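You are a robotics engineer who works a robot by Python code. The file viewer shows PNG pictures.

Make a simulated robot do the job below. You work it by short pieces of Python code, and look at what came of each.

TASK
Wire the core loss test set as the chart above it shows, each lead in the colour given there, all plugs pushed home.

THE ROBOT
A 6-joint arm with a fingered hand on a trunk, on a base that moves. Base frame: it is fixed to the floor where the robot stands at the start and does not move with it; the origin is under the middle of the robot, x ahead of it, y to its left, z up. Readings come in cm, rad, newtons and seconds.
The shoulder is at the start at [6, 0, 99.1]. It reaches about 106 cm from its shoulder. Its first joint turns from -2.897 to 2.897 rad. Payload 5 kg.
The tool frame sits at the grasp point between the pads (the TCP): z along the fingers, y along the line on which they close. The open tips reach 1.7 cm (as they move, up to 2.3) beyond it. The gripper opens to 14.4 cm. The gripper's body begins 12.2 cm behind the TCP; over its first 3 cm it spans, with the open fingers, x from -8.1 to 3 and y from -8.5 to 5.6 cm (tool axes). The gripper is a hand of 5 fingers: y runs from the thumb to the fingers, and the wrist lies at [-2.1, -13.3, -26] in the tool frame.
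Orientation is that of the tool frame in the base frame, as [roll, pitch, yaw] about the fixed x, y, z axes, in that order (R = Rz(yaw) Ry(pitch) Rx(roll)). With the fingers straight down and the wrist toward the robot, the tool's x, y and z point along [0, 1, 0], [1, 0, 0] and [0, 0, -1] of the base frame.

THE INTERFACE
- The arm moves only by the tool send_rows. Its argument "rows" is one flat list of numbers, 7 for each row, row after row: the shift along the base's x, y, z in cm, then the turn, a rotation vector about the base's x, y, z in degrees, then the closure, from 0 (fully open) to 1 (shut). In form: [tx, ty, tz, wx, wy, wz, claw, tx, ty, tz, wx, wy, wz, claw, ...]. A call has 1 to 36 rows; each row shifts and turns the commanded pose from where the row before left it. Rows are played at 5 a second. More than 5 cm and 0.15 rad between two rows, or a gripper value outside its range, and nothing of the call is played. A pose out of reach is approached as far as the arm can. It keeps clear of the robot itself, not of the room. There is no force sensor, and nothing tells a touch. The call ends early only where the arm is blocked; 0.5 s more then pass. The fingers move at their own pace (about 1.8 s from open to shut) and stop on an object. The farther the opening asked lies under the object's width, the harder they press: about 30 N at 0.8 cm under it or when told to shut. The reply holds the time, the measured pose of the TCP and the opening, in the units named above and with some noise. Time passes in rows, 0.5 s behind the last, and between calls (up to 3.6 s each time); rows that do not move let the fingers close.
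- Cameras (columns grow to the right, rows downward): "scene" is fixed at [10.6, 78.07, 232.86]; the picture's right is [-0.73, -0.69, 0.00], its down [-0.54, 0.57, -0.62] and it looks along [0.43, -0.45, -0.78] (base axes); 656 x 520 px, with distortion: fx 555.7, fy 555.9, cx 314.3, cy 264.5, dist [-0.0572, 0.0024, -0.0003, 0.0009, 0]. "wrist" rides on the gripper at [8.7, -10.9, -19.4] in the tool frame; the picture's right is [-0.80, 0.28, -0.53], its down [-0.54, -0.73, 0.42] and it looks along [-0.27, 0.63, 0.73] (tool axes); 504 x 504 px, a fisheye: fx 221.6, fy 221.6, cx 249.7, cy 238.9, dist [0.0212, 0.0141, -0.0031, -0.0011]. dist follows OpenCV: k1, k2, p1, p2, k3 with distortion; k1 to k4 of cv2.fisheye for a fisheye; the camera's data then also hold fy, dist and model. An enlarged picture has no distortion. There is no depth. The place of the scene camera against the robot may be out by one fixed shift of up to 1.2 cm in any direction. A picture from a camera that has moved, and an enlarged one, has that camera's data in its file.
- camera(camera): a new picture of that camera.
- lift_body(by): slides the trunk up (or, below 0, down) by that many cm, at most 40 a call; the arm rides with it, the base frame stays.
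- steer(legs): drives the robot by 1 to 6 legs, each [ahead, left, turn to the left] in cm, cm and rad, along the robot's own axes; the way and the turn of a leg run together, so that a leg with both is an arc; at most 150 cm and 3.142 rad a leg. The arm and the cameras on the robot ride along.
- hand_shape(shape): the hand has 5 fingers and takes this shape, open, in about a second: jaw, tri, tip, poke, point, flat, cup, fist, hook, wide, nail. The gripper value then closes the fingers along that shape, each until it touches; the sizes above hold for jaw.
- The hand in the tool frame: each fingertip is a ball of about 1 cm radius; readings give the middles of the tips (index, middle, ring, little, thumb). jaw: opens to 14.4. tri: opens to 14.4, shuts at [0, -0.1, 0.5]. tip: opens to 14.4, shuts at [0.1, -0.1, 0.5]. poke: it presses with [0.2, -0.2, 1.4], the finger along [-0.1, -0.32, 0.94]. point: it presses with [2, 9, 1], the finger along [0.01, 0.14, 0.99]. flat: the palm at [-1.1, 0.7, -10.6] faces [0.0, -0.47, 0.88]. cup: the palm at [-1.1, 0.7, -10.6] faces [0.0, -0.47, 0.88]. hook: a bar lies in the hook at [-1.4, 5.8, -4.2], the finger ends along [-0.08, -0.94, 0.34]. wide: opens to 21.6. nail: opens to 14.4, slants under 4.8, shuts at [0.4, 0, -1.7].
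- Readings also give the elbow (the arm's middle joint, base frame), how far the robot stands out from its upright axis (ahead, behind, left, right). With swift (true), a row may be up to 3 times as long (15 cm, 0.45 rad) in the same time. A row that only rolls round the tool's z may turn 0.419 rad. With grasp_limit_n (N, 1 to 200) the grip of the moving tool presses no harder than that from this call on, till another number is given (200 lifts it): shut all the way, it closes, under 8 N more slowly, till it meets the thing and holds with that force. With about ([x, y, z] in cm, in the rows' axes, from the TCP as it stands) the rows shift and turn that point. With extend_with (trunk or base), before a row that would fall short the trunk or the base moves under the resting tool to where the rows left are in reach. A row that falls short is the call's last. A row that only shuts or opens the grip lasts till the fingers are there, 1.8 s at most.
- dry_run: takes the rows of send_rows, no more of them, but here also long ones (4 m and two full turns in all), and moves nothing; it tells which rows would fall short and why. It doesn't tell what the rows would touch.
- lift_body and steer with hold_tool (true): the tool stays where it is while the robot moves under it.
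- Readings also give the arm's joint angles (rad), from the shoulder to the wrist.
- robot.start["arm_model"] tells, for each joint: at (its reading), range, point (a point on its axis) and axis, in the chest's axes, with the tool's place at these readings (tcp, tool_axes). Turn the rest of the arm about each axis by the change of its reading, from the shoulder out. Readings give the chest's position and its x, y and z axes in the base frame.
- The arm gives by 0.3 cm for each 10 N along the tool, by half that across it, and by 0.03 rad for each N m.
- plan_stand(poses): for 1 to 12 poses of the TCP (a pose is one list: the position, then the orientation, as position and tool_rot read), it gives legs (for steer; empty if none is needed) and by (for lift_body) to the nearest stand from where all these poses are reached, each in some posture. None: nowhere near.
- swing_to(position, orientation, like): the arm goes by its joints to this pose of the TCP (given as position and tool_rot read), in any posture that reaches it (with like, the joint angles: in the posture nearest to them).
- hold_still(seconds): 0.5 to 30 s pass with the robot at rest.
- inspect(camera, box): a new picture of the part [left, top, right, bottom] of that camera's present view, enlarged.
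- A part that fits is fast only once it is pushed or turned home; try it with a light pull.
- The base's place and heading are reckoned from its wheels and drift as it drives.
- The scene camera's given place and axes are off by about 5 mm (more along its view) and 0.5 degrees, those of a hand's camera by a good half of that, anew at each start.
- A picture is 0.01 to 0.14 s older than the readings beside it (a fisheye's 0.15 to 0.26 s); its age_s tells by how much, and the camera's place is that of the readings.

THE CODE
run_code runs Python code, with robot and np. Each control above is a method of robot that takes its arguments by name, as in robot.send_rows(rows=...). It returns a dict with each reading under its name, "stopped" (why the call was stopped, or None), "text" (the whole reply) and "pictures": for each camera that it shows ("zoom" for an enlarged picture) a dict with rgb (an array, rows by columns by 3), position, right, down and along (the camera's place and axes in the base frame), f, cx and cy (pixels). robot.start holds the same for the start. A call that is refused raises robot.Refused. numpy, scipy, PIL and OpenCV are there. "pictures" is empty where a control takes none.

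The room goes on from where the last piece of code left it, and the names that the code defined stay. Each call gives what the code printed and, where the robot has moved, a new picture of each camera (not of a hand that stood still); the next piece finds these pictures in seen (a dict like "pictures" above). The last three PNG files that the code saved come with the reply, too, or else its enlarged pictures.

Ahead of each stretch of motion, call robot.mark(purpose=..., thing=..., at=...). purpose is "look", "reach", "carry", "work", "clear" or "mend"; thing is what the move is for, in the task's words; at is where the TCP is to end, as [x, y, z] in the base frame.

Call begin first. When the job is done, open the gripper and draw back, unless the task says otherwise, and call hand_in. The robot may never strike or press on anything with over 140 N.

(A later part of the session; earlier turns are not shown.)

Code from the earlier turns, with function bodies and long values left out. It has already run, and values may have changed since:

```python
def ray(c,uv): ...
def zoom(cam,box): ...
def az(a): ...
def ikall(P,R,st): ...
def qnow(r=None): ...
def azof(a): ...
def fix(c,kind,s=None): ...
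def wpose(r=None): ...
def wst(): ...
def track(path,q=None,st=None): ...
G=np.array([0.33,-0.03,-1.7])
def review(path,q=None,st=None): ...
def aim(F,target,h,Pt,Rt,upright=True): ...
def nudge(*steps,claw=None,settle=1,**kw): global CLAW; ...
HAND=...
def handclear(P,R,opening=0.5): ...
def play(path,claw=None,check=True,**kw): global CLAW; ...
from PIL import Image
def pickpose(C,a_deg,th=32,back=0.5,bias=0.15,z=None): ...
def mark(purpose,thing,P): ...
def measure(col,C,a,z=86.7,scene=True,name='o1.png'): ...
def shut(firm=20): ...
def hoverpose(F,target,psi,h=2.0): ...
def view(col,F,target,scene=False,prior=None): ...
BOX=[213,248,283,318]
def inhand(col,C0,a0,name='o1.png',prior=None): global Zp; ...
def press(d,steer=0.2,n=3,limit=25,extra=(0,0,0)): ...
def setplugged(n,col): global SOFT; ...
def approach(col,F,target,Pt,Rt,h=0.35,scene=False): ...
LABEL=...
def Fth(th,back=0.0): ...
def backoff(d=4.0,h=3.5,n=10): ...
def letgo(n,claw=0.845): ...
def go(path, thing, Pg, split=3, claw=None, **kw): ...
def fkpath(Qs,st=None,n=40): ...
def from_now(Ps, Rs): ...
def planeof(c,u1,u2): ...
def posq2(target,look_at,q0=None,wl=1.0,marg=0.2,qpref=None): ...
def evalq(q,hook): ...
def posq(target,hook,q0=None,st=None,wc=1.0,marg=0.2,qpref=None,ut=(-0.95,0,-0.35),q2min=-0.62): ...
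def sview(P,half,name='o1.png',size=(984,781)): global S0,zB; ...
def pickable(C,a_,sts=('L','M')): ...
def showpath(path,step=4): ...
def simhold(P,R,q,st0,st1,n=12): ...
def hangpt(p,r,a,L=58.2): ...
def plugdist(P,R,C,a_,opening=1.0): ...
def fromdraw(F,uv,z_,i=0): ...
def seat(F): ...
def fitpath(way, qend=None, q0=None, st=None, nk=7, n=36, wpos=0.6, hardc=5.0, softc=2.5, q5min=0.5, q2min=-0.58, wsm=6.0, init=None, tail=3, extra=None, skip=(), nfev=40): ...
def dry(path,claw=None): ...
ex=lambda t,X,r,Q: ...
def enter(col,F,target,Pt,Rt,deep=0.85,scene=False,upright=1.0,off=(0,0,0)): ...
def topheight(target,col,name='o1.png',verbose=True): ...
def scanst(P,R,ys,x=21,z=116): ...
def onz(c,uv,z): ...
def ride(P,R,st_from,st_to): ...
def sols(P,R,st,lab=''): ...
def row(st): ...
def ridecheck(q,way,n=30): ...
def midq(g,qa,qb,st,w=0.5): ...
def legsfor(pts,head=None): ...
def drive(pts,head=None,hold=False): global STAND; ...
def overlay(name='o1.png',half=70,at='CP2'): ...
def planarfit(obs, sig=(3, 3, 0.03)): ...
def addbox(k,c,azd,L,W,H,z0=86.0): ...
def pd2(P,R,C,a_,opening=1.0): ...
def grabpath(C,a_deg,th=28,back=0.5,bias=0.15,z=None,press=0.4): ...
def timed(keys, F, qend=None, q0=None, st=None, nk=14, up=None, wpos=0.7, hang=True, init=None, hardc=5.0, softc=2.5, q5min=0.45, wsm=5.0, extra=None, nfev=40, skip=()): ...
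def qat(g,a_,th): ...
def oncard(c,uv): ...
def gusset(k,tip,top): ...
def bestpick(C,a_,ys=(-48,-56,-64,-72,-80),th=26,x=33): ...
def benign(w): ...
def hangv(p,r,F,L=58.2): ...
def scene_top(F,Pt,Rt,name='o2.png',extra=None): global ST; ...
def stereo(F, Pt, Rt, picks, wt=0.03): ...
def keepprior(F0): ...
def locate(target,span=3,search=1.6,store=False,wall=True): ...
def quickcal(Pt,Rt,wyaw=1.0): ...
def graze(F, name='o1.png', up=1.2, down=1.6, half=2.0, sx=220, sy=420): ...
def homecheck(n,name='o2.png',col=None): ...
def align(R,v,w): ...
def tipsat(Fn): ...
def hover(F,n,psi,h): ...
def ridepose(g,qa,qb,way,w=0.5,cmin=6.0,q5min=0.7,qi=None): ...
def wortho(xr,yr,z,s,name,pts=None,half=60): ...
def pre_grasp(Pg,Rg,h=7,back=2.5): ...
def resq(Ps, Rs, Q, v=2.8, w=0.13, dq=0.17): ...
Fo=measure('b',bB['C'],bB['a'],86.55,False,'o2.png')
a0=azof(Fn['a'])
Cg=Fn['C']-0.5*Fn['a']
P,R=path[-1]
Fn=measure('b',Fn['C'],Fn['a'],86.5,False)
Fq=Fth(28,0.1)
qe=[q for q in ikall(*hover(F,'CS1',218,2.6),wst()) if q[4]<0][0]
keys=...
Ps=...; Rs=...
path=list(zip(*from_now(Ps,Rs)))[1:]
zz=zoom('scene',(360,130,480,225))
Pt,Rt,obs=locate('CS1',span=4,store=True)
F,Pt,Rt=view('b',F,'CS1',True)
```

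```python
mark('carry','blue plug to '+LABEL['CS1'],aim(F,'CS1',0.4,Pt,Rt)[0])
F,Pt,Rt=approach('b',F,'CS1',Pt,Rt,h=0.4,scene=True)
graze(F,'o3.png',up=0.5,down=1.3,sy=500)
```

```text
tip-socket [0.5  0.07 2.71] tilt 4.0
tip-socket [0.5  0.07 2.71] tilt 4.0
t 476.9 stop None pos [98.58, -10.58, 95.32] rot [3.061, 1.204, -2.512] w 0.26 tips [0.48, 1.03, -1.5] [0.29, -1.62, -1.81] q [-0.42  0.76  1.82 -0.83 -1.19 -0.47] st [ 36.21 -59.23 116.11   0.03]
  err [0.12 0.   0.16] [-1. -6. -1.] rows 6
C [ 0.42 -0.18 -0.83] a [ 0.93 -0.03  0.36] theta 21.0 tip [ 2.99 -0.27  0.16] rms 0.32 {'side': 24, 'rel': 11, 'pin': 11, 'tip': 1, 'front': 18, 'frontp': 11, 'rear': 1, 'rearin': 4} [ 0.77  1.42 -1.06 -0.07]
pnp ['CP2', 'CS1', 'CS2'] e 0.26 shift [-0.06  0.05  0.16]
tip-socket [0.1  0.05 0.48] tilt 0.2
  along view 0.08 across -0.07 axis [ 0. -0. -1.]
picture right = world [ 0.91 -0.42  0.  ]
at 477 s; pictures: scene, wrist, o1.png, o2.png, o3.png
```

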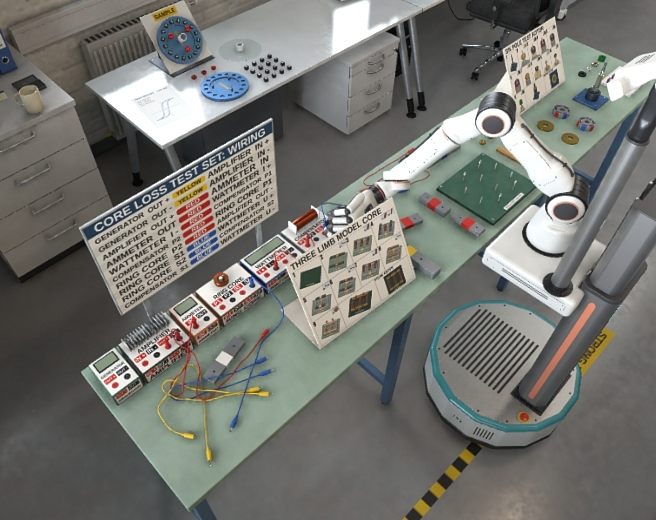

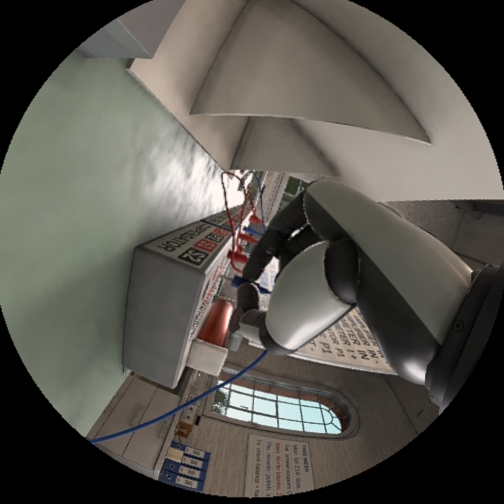

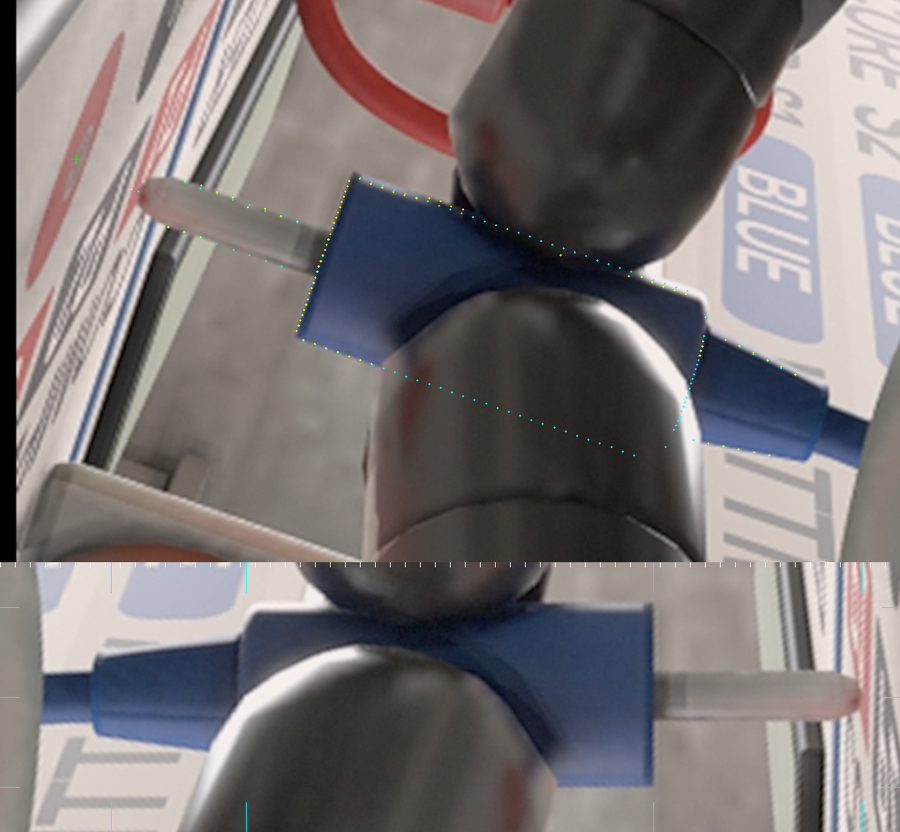

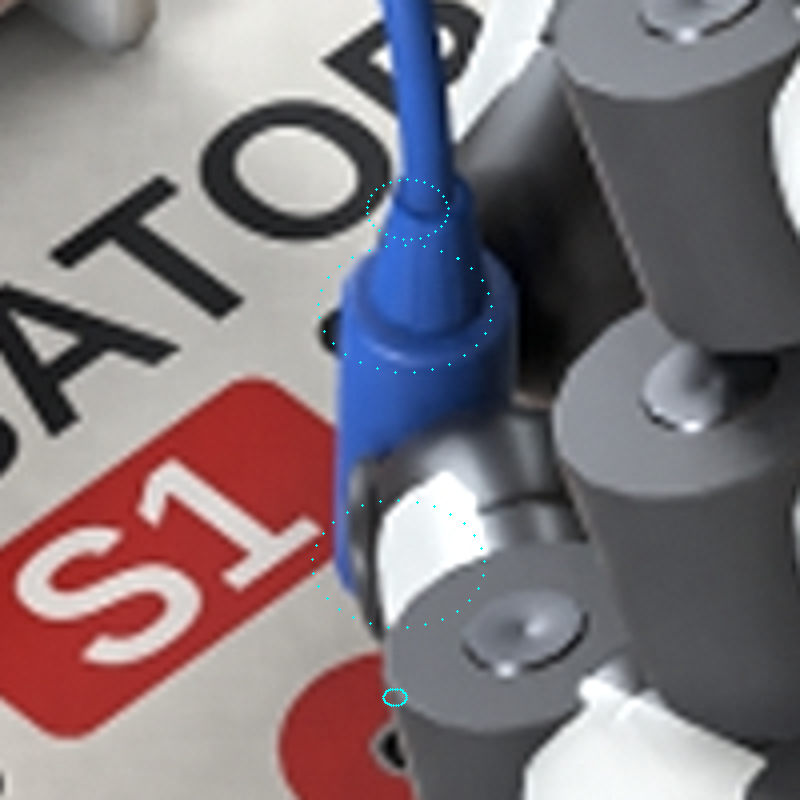

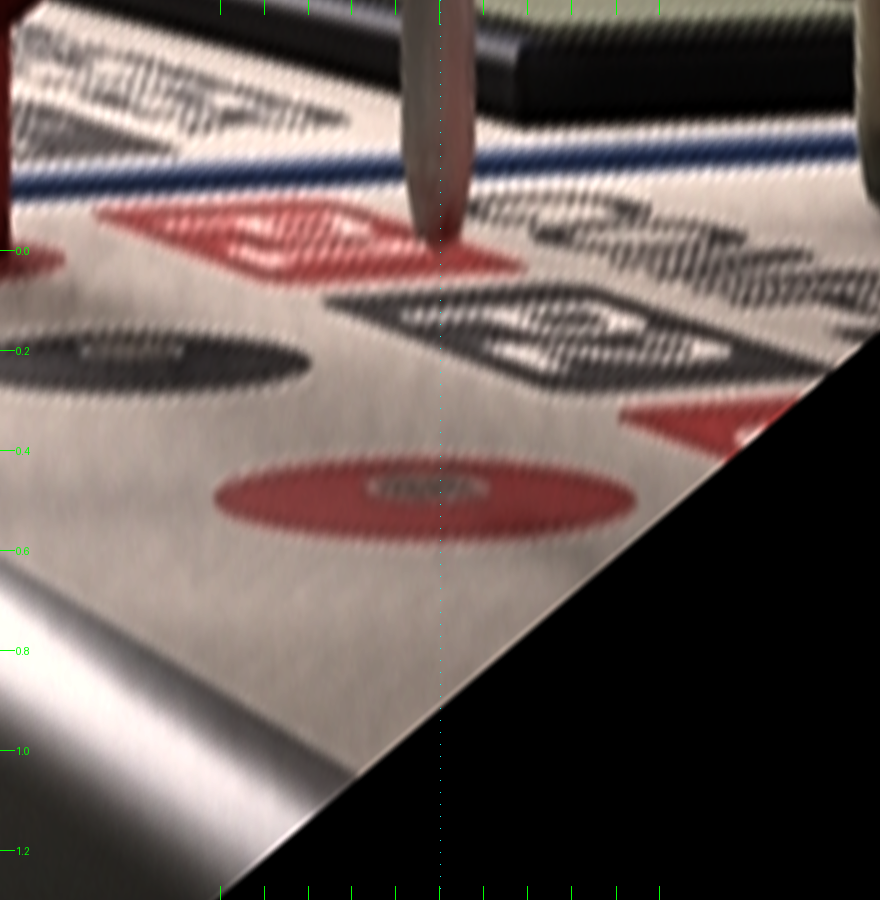

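```python
P,R=wpose();mark('work','blue plug into '+LABEL['CS1'],P-[0,0,2.1])
nudge([-0.03,0.05,-0.15],[0,0,-0.2],[0,0,-0.3],[0,0,-0.3],[0,0,-0.3],claw=1.0)
graze(F,'o1.png',up=2.2,down=0.3,sy=300)
```

```text
t 478.6 stop None pos [98.21, -10.61, 94.05] rot [3.073, 1.203, -2.499] w 0.3 tips [0.48, 1.03, -1.5] [0.22, -1.49, -1.78] q [-0.42  0.79  1.81 -0.82 -1.2  -0.48] st [ 36.2  -59.25 116.11   0.03]
picture right = world [ 0.91 -0.42  0.01]
at 479 s; pictures: scene, wrist, o1.png
```

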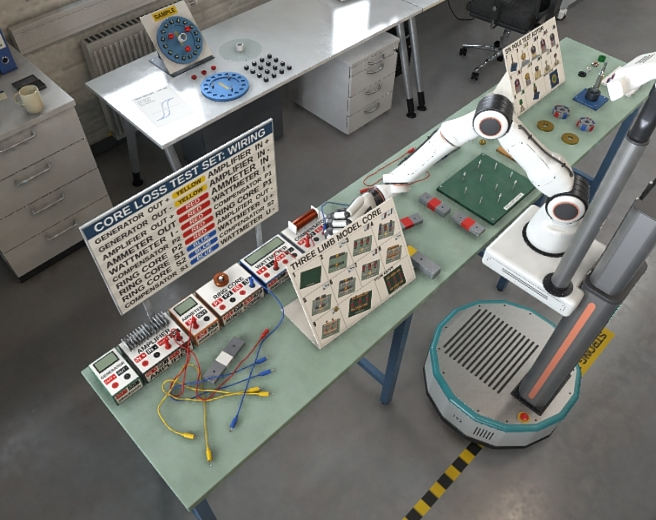

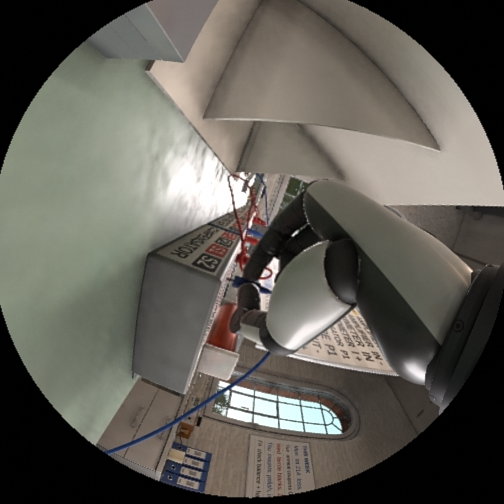

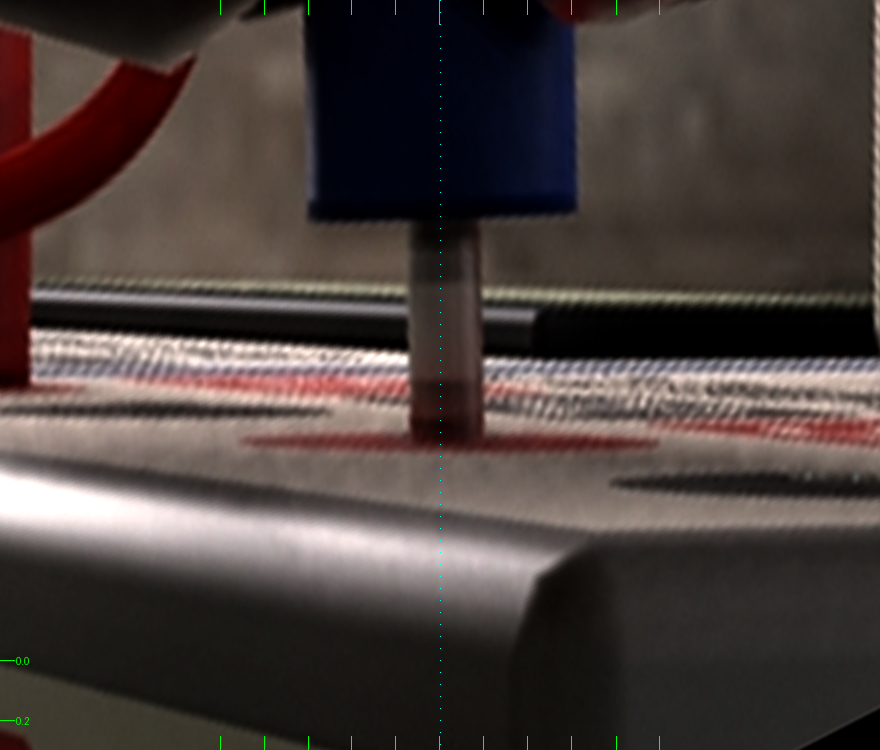

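```python
press(0.75+0.85,steer=0.05,n=5,limit=28)
graze(F,'o1.png',up=2.6,down=0.3,sy=300);homecheck('CS1')
```

```text
t 480.1 stop None pos [98.54, -10.66, 93.17] rot [3.065, 1.208, -2.509] w 0.13 tips [0.64, 1.02, -1.54] [0.1, -1.41, -1.83] q [-0.42  0.81  1.8  -0.81 -1.21 -0.5 ] st [ 36.16 -59.4  116.16   0.03]
picture right = world [ 0.91 -0.42  0.01]
at 480 s; pictures: scene, wrist, o1.png, o2.png
```

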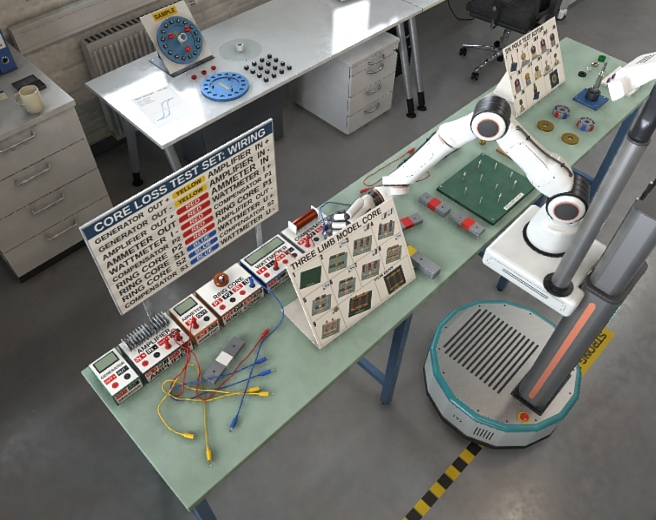

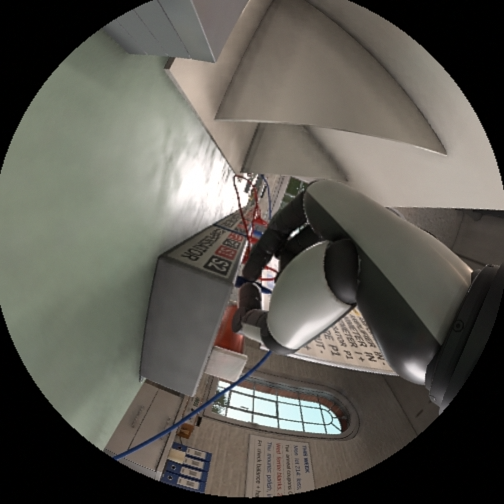

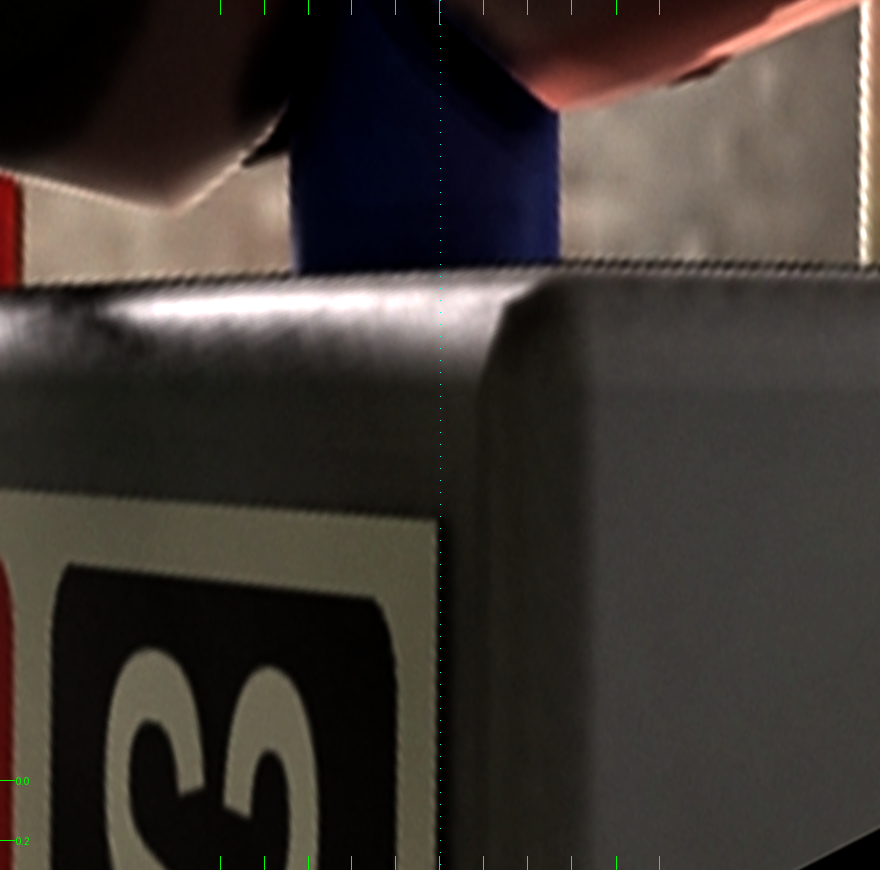

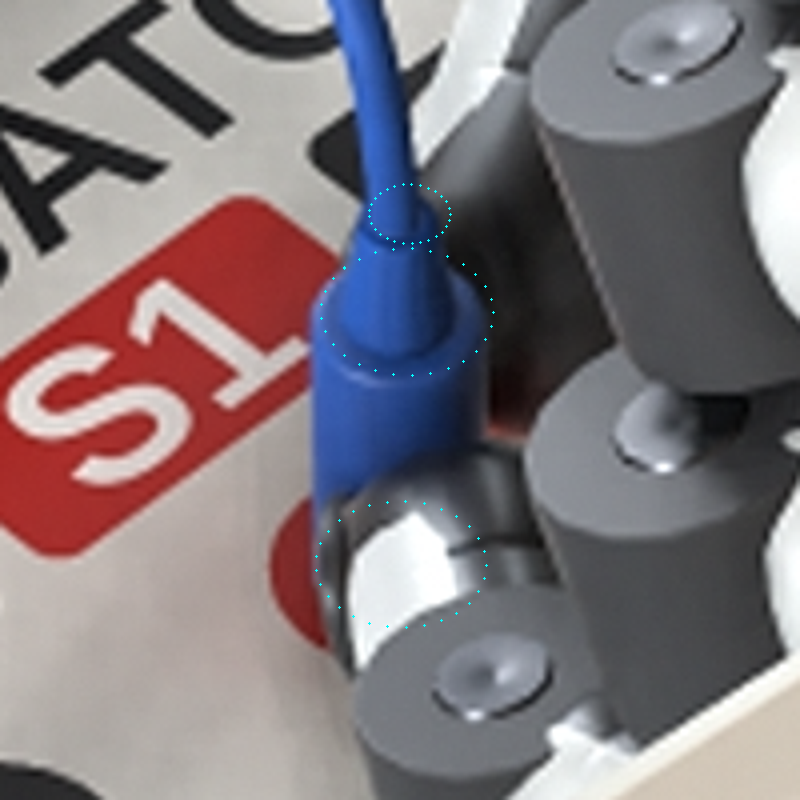

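```python
nudge([0,0,.6],[0,0,.5],claw=1.0)
homecheck('CS1','o2.png');graze(F,'o1.png',up=2.6,down=0.3,sy=300)
```

```text
t 481.2 stop None pos [98.46, -10.51, 93.43] rot [3.07, 1.202, -2.503] w 0.11 tips [0.51, 0.99, -1.44] [0.32, -1.54, -1.83] q [-0.42  0.81  1.8  -0.81 -1.2  -0.49] st [ 36.35 -59.21 116.19   0.03]
picture right = world [ 0.91 -0.42  0.  ]
at 481 s; pictures: scene, wrist, o2.png, o1.png
```

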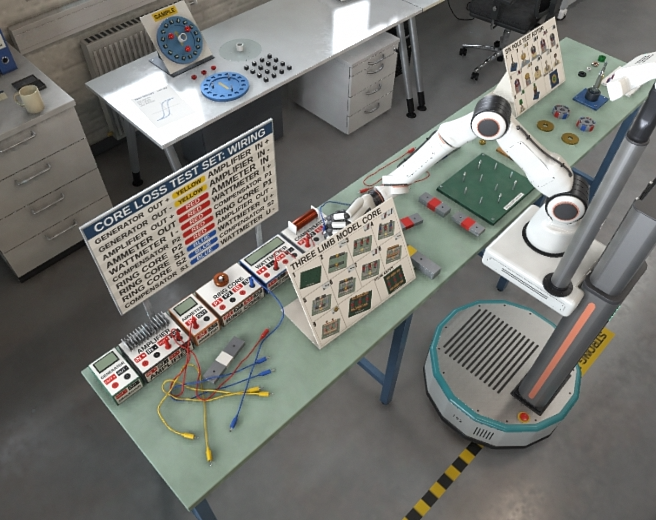

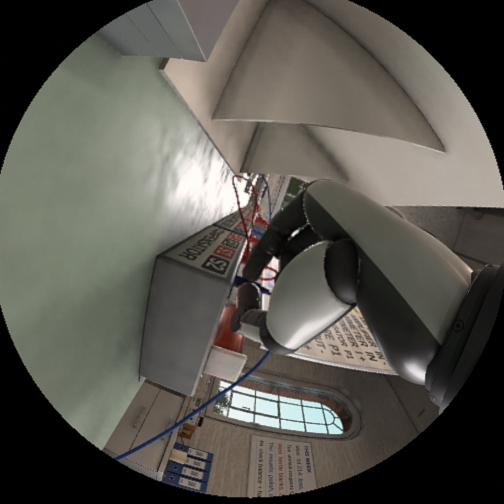

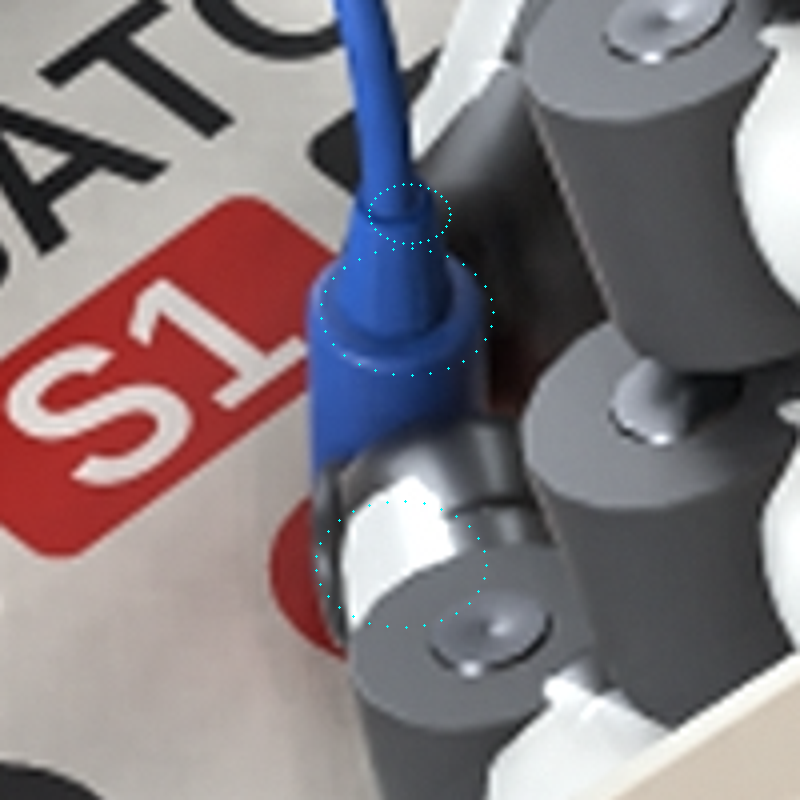

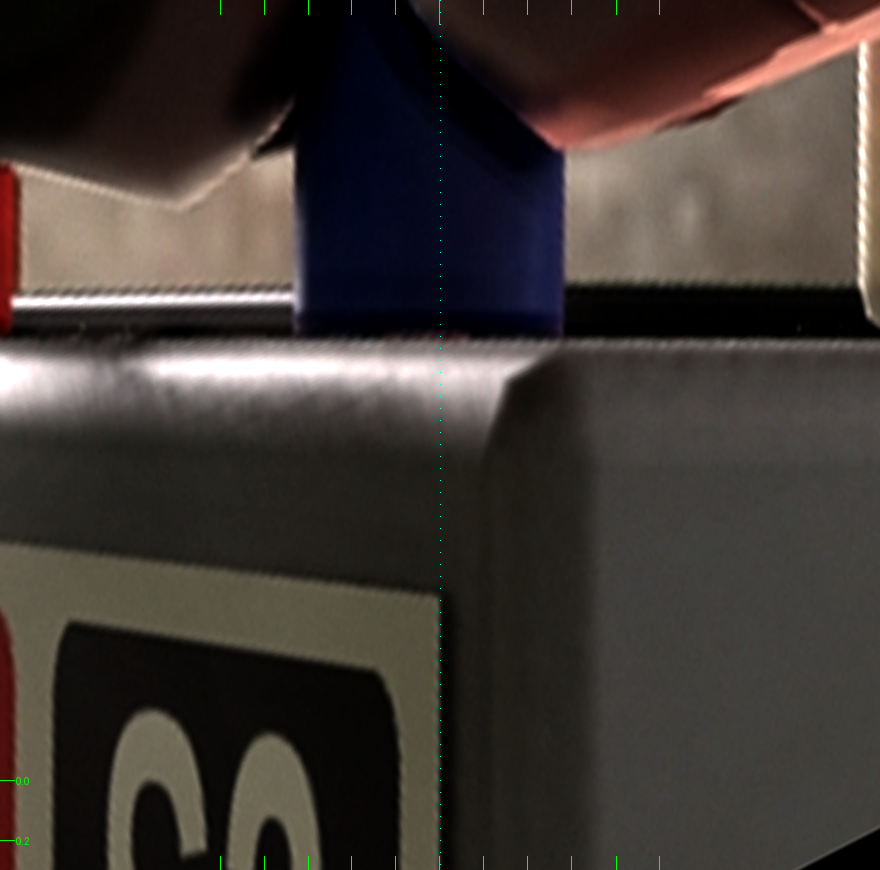

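```python
setplugged('CS1','b')
r=robot.inspect(camera='scene',box=[320,130,450,260]);Image.fromarray(r['pictures']['zoom']['rgb']).resize((1000,1000),Image.LANCZOS).save('o1.png')
```

```text
at 481 s; pictures: o1.png
```

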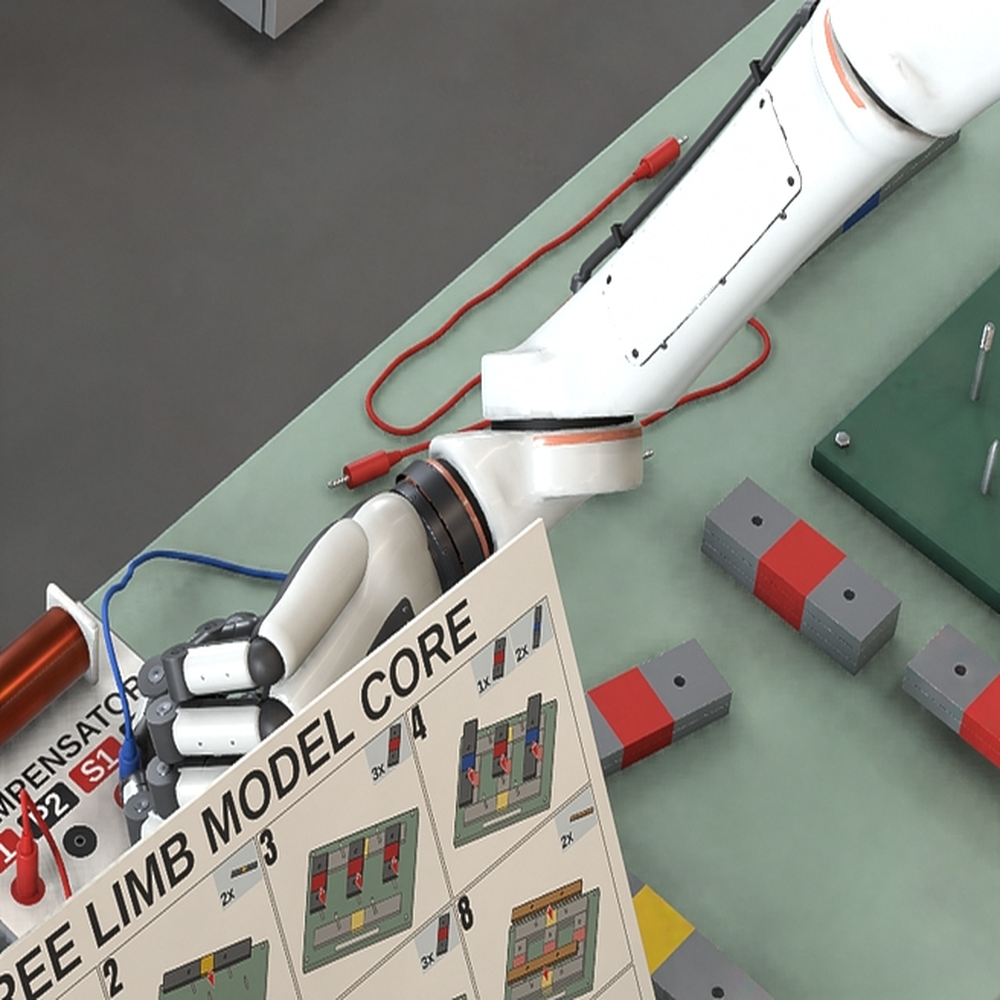

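```python
zc=fix(r['pictures']['zoom'],'scene');h,w=zc['rgb'].shape[:2];print(h,w)
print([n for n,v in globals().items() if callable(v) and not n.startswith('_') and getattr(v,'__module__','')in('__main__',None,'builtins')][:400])
def onz(c,u,v,z):
    d=c['along']+(u-c['cx'])/c['f']*np.array(c['right'])+(v-c['cy'])/c['f']*np.array(c['down']);return np.array(c['position'])+d*(z-c['position'][2])/d[2]
for uv in [(653,453),(330,487),(686,139),(770,345),(700,398)]: print(uv,onz(zc,uv[0]*w/1000,uv[1]*h/1000,86.5))
```

```text
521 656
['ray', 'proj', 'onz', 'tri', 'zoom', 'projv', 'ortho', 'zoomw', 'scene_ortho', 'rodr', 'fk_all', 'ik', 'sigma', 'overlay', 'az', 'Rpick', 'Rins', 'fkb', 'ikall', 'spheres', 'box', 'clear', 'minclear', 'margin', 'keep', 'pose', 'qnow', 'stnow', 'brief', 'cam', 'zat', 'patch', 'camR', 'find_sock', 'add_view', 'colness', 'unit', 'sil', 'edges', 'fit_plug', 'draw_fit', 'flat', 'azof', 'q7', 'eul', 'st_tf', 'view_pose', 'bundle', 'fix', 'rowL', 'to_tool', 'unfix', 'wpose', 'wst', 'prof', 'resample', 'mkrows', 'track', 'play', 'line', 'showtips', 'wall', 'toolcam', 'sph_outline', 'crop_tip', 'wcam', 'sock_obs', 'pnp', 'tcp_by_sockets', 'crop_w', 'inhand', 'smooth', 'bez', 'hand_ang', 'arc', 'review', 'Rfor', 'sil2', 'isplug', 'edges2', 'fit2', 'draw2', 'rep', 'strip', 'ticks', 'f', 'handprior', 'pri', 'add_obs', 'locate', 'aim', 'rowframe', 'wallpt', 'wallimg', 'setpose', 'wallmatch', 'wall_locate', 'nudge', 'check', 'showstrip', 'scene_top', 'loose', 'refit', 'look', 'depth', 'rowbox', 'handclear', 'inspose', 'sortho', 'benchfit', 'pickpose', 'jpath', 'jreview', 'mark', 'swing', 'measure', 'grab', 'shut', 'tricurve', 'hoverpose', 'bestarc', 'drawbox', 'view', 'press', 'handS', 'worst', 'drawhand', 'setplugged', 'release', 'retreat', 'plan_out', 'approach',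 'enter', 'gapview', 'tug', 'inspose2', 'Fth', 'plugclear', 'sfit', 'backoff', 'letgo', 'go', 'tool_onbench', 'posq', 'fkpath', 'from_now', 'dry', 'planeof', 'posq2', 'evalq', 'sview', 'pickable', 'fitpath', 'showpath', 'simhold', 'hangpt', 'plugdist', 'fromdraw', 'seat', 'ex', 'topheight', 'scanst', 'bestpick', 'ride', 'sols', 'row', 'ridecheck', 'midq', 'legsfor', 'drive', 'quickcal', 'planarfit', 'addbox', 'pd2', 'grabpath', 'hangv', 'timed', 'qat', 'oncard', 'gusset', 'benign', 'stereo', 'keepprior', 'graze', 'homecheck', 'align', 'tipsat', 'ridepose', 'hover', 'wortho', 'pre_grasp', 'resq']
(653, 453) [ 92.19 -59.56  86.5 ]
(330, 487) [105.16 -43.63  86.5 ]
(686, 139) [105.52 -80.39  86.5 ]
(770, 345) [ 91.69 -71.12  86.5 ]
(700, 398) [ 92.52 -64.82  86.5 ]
at 481 s; pictures: none, as the robot has not moved
```

```python
def onz(c,uv,z):
    o,d=ray(c,uv);return o+d*(z-o[2])/d[2]
st=wst();print(np.round(st,2),qnow())
Cg=np.array([92.6,-56.9,86.6])
for a_ in (250,260,270):
  for th in (22,26):
    Pg,Rg=pickpose(Cg,a_,th);o,_=handclear(Pg,Rg,1.0);print(a_,th,{k:round(float(v),1) for k,v in o.items() if v<3});sols(Pg,Rg,st)
print(G,HAND.round(1).tolist())
```

```text
[ 33.14 -61.51 116.09  -0.01] [-0.42  0.81  1.8  -0.81 -1.2  -0.49]
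250 22 {'bench': 0.4, 'bar3': 2.2, 'top': 2.5}
 [([-0.17, 1.16, 0.96, -2.33, -2.21, 1.41], ('plate', 15.5)), ([-0.17, 1.16, 0.96, -0.75, 2.21, 2.99], ('plate', 15.5))]
250 26 {'bench': 0.3, 'bar3': 2.2, 'top': 2.4}
 [([-0.19, 1.2, 0.89, -2.31, -2.29, 1.52], ('plate', 15.6)), ([-0.19, 1.2, 0.89, -0.84, 2.29, 2.99], ('plate', 15.6))]
260 22 {'bench': 0.4, 'bar3': 1.5, 'top': 2.5}
 [([-0.21, 1.12, 1.02, -2.45, -2.16, 1.27], ('plate', 14.8)), ([-0.21, 1.12, 1.02, -0.81, 2.16, 2.91], ('plate', 14.8))]
260 26 {'bench': 0.3, 'bar3': 1.6, 'top': 2.4}
 [([-0.23, 1.16, 0.97, -2.44, -2.22, 1.36], ('plate', 15.1)), ([-0.23, 1.16, 0.97, -0.88, 2.22, 2.92], ('plate', 15.1))]
270 22 {'bench': 0.4, 'bar3': 1.0, 'top': 2.5}
 [([-0.26, 1.08, 1.09, -2.58, -2.08, 1.12], ('plate', 13.9)), ([-0.26, 1.08, 1.09, -0.85, 2.08, 2.85], ('plate', 13.9))]
270 26 {'bench': 0.3, 'bar3': 1.0, 'top': 2.4}
 [([-0.28, 1.11, 1.07, -2.59, -2.13, 1.2], ('plate', 14.1)), ([-0.28, 1.11, 1.07, -0.92, 2.13, 2.87], ('plate', 14.1))]
[ 0.33 -0.03 -1.7 ] [[0.5, 1.2, -1.6, 1.0], [0.4, 2.9, -2.9, 1.4], [0.6, 4.2, -4.0, 1.1], [0.7, 5.3, -5.2, 1.4], [0.8, 4.7, -7.3, 1.2], [0.9, 4.0, -9.5, 1.6], [0.3, -1.4, -1.8, 1.1], [0.1, -3.0, -2.2, 1.2], [-0.2, -4.5, -2.6, 1.6], [0.0, -5.3, -4.8, 1.3], [0.3, -6.0, -7.0, 1.6], [0.7, -4.9, -11.0, 2.3], [0.7, -3.6, -14.3, 2.3], [-1.4, 0.4, -5.0, 1.4], [-1.5, 4.2, -4.7, 1.4], [-3.7, 0.2, -5.9, 1.4], [-3.8, 3.6, -5.5, 1.4], [-5.6, -0.2, -6.9, 1.2], [-5.9, 1.5, -6.0, 1.2], [-2.0, 3.8, -9.5, 2.0], [-5.8, 2.5, -10.5, 2.2], [-5.2, -1.0, -13.5, 2.8], [0.0, 0.5, -13.0, 2.7], [-2.1, -3.5, -16.0, 4.2], [-2.1, -7.0, -18.0, 4.4], [-2.1, -9.5, -21.0, 4.4], [8.9, -11.5, -20.2, 2.0], [5.0, -10.0, -20.0, 1.3]]
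at 481 s; pictures: none, as the robot has not moved
```

```python
Pg,Rg=pickpose(Cg,258,24);Pp=pre_grasp(Pg,Rg,7,2.5);qe=[q for q in ikall(Pp,Rg,st) if q[4]<0][0];print(qe)
pre=backoff(2.5,4.5);Qp,ok=track(list(zip(*pre)));q1=Qp[-1];print(ok,q1,pre[0][-1]+pre[1][-1]@G)
Ps,Rs,Q=fitpath([[94.5,-27,106],[93,-43,104]],qe,q0=q1,nk=8)
Ps,Rs=pre[0]+Ps[1:],pre[1]+Rs[1:]
path=resq(*from_now(Ps,Rs),Q);review(path);showpath(path,2);print(len(path),dry(path,0.845))
```

```text
[-0.25  1.08  0.93 -2.26 -2.42  1.51]
True [-0.41  0.67  1.92 -0.84 -1.19 -0.46] [ 94.05 -18.21  98.13]
cost 2.8 pos err 0.0
ok True 23 / 23 qend [-0.25  1.08  0.93 -2.26 -2.42  1.51] min|q5| 1.19 maxstep [0.06 0.07 0.07 0.11 0.1  0.14] lim 0.45 {'card': 5.7, 'boxes': 1.1, 'bench': 4.4, 'bar3': 7.6, 'coil': 2.8, 'top': 6.5, 'bar4': 2.2, 'bar5': 3.8, 'gusR': 4.9, 'pCP1': 5.9, 'pCS1': 0.0}
[ 96. -17.  94.] [218. -69.] [-0.42  0.79  1.82 -0.81 -1.2  -0.49]
[ 94. -18.  98.] [218. -69.] [-0.41  0.67  1.92 -0.84 -1.19 -0.46]
[ 94. -22. 102.] [227. -69.] [-0.29  0.65  1.83 -1.06 -1.39 -0.2 ]
[ 95. -26. 105.] [236. -65.] [-0.2   0.64  1.7  -1.27 -1.58  0.07]
[ 94. -31. 107.] [244. -57.] [-0.14  0.64  1.56 -1.45 -1.76  0.33]
[ 94. -36. 107.] [249. -46.] [-0.11  0.66  1.43 -1.61 -1.9   0.55]
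[ 93. -40. 105.] [252. -34.] [-0.11  0.7   1.32 -1.75 -2.03  0.75]
[ 93. -44. 103.] [255. -20.] [-0.13  0.76  1.22 -1.88 -2.14  0.94]
[ 93. -48. 101.] [256.  -7.] [-0.16  0.84  1.13 -2.   -2.23  1.12]
[ 93. -51.  98.] [257.   7.] [-0.2   0.94  1.04 -2.12 -2.32  1.3 ]
[ 93. -53.  95.] [258.  20.] [-0.23  1.04  0.96 -2.22 -2.39  1.45]
[ 93. -54.  94.] [258.  24.] [-0.25  1.08  0.93 -2.26 -2.42  1.51]
23 True
at 481 s; pictures: scene, wrist
```

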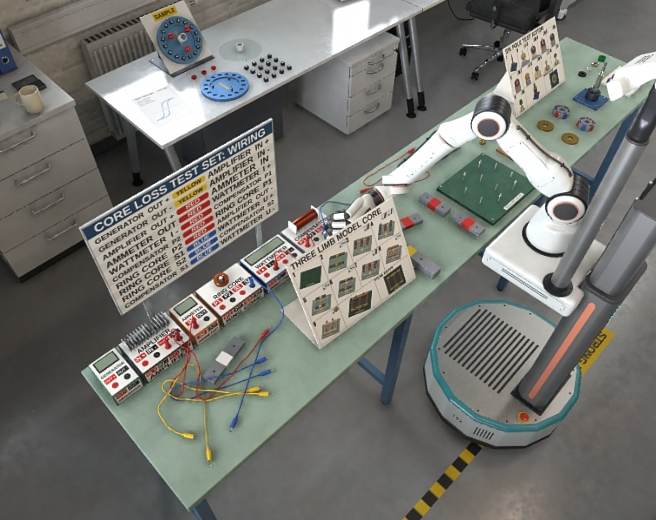

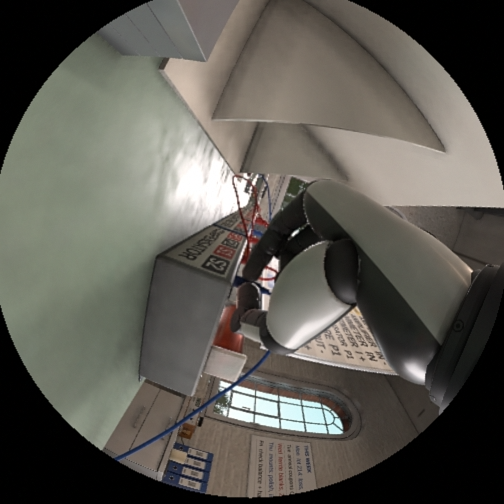

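```python
letgo('CS1')
path=resq(*from_now(Ps,Rs),Q)
go(path,'free plug of the blue lead from '+LABEL['CS1'],Pg,claw=0.845)
Fm=measure('b',Cg,az(265),86.55,scene=False);homecheck('CS1');sview([96,-55,87],70,'o3.png')
```

```text
t 482.9 stop None pos [98.48, -10.59, 93.65] rot [3.062, 1.203, -2.512] w 2.32 tips [0.4, 2.21, -1.63] [0.26, -2.27, -1.81] q [-0.42  0.81  1.8  -0.81 -1.2  -0.49] st [ 36.31 -59.22 116.21   0.03]
t 487.9 stop None pos [96.14, -49.45, 92.81] rot [3.14, -0.421, -1.737] w 2.27 tips [0.4, 2.21, -1.63] [0.26, -2.27, -1.81] q [-0.25  1.07  0.93 -2.25 -2.42  1.52] st [ 36.17 -59.35 116.09   0.03]
  err [ 0.01 -0.03 -0.08] [-2.  2. -2.] rows 24
b C [ 93.42 -57.02  86.55] a [-0.36 -0.93  0.  ] az -111.1 [63] [0.44]
at 488 s; pictures: scene, wrist, o1.png, o2.png, o3.png
```

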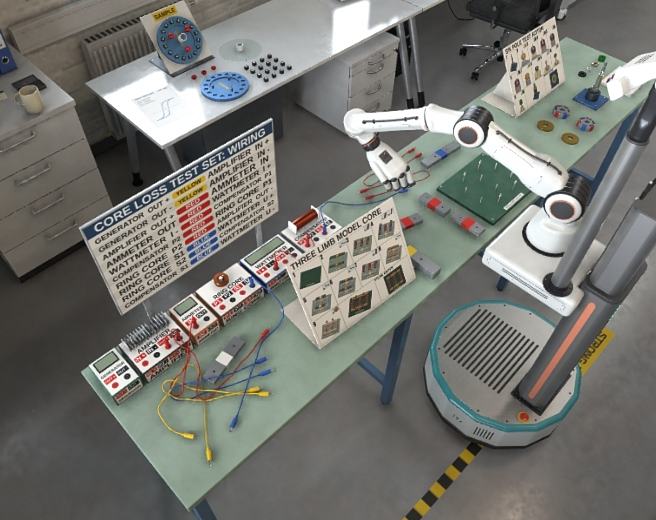

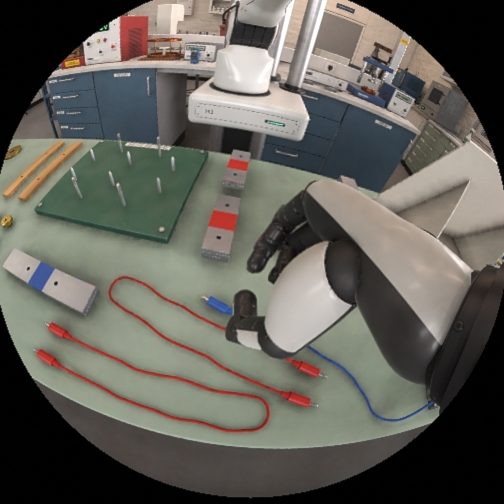

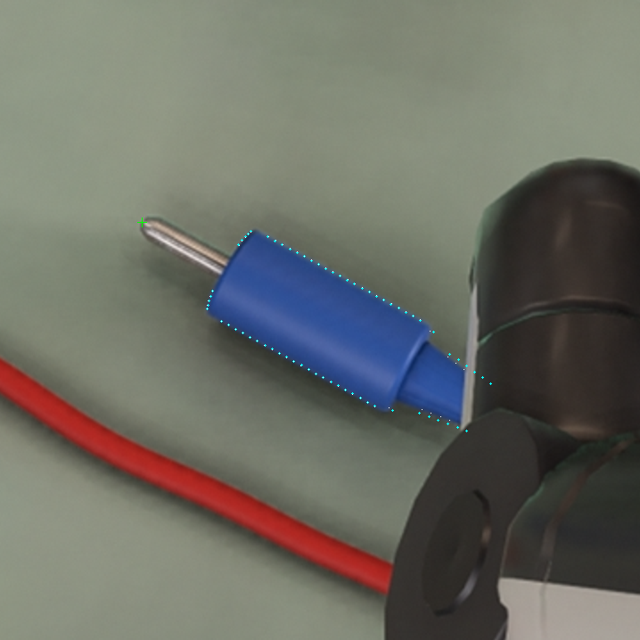

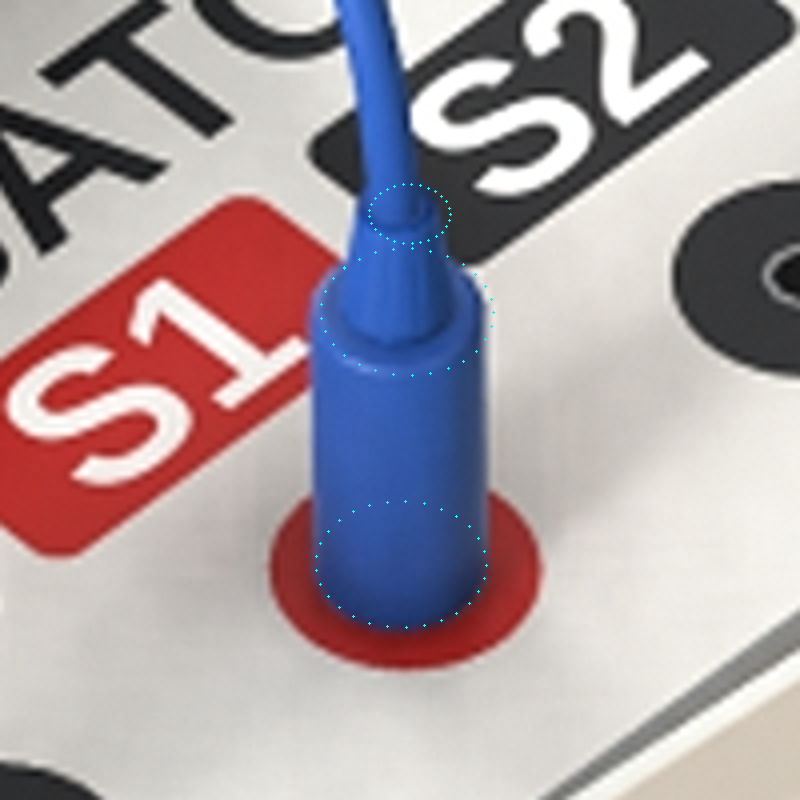

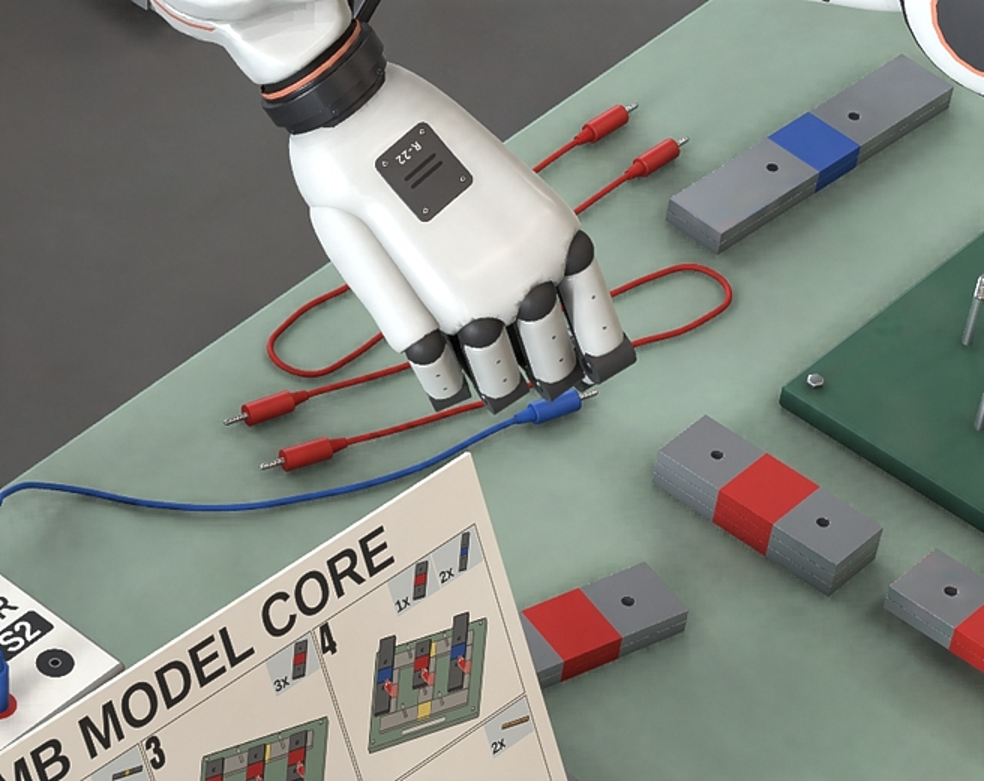

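```python
Fm=measure('b',Fm['C'],Fm['a'],None,scene=True)
wortho((89,100),(-63,-50),86.15,80,'o2.png',pts=[(94,-57)])
```

```text
b C [ 93.37 -57.03  86.43] a [-0.36 -0.93  0.  ] az -111.2 [64, 61] [0.63, 0.76]
at 488 s; pictures: o1.png, o2.png
```

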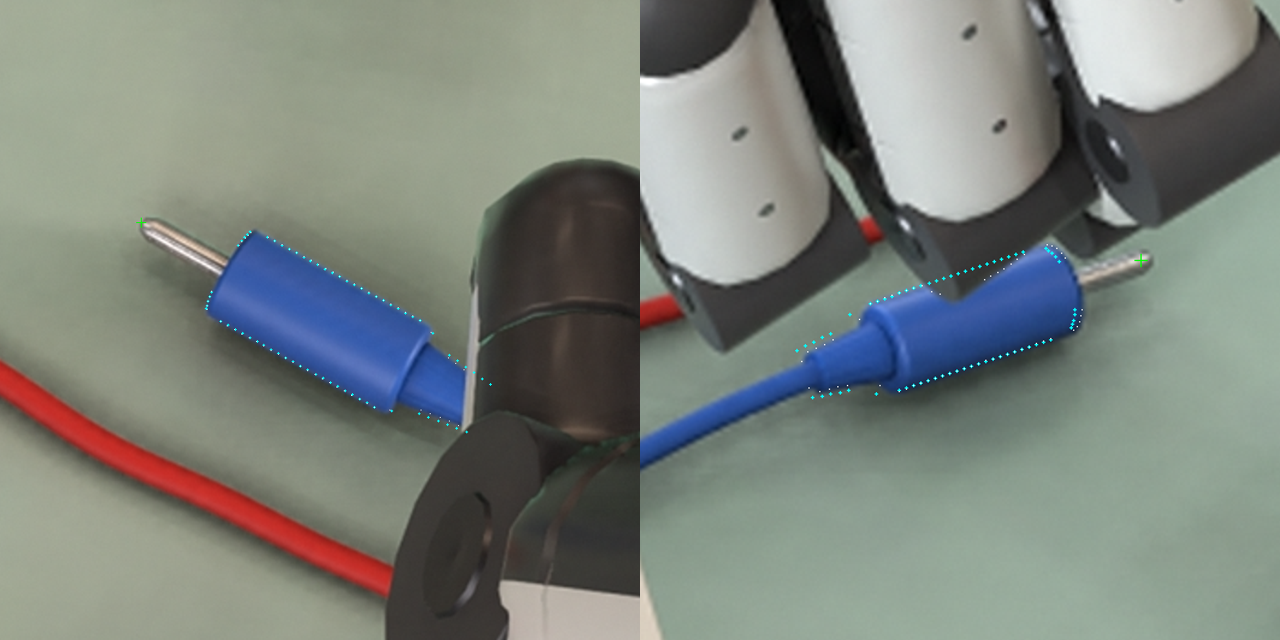

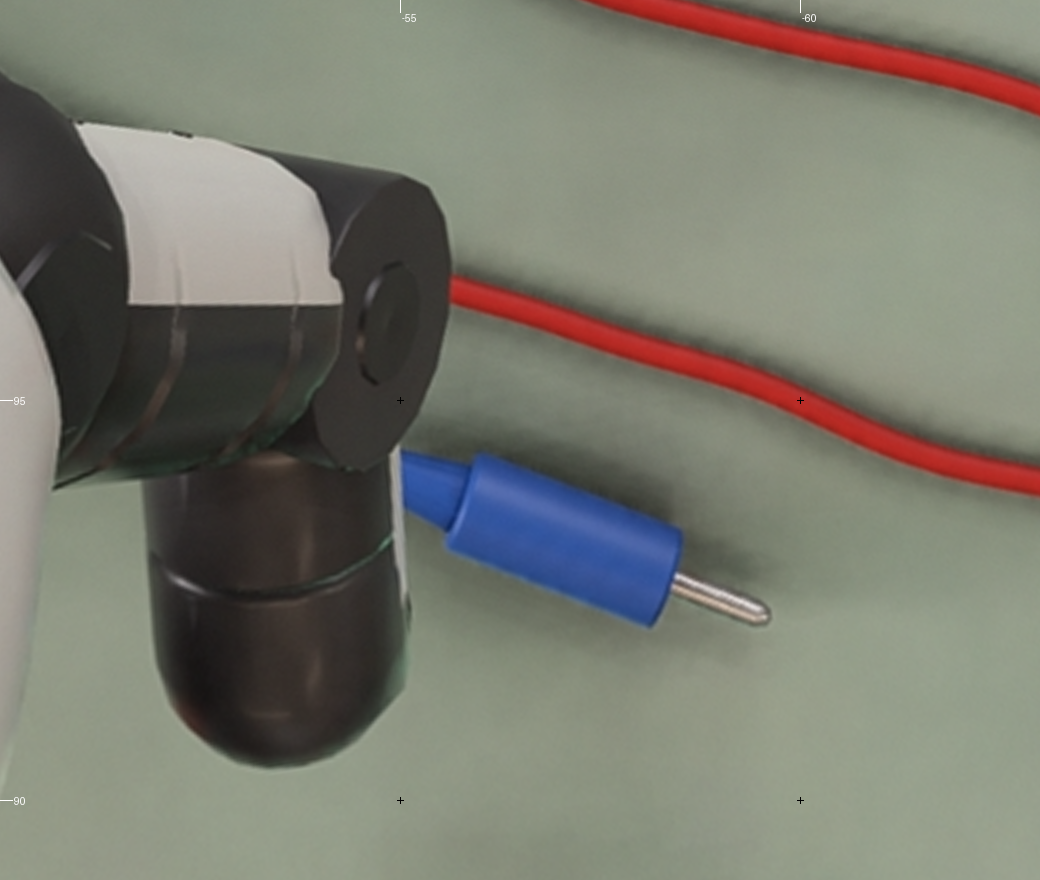

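```python
Cg=Fm['C'].copy();azg=249
Pg,Rg=pickpose(Cg,azg,27,0.5,-0.1);o,_=handclear(Pg,Rg,0.8);print({k:round(float(v),1) for k,v in o.items() if v<3});sols(Pg,Rg,wst())
path=grabpath(Cg,azg,27,0.5,-0.1,press=0.5);review(path);assert dry(path,0.87)
mark('reach','free plug of the blue lead from '+LABEL['CS1'],Pg);play(path+[path[-1]],0.87)
tipsat(Fm);crop=zoom('wrist',BOX);Image.fromarray(crop['rgb']).resize((800,800),Image.BICUBIC).save('o1.png')
```

```text
{'bench': 0.3, 'bar3': 2.9, 'top': 2.4}
 [([-0.19, 1.24, 0.81, -2.25, -2.37, 1.6], ('plate', 15.9)), ([-0.19, 1.24, 0.81, -0.89, 2.37, 2.95], ('plate', 15.9))]
ok True 7 / 7 qend [-0.19  1.25  0.81 -2.26 -2.37  1.59] min|q5| 2.37 maxstep [0.02 0.04 0.04 0.03 0.03 0.06] lim 0.44 {'bench': -0.2, 'bar3': 2.9, 'top': 1.9, 'bar4': 7.0}
t 489.8 stop None pos [96.28, -51.94, 85.55] rot [-3.136, -0.472, -1.895] w 1.86 tips [0.36, 2.03, -1.5] [0.36, -2.02, -1.8] q [-0.19  1.24  0.83 -2.27 -2.35  1.58] st [ 36.15 -59.36 116.1    0.03]
  err [0.05 0.07 0.14] [-2. -4.  1.] rows 8
[ 91.56 -55.83  86.93] along -0.47 side 2.12 up 0.51
[ 95.39 -57.15  87.22] along -0.62 side -1.93 up 0.79
at 490 s; pictures: scene, wrist, o1.png
```

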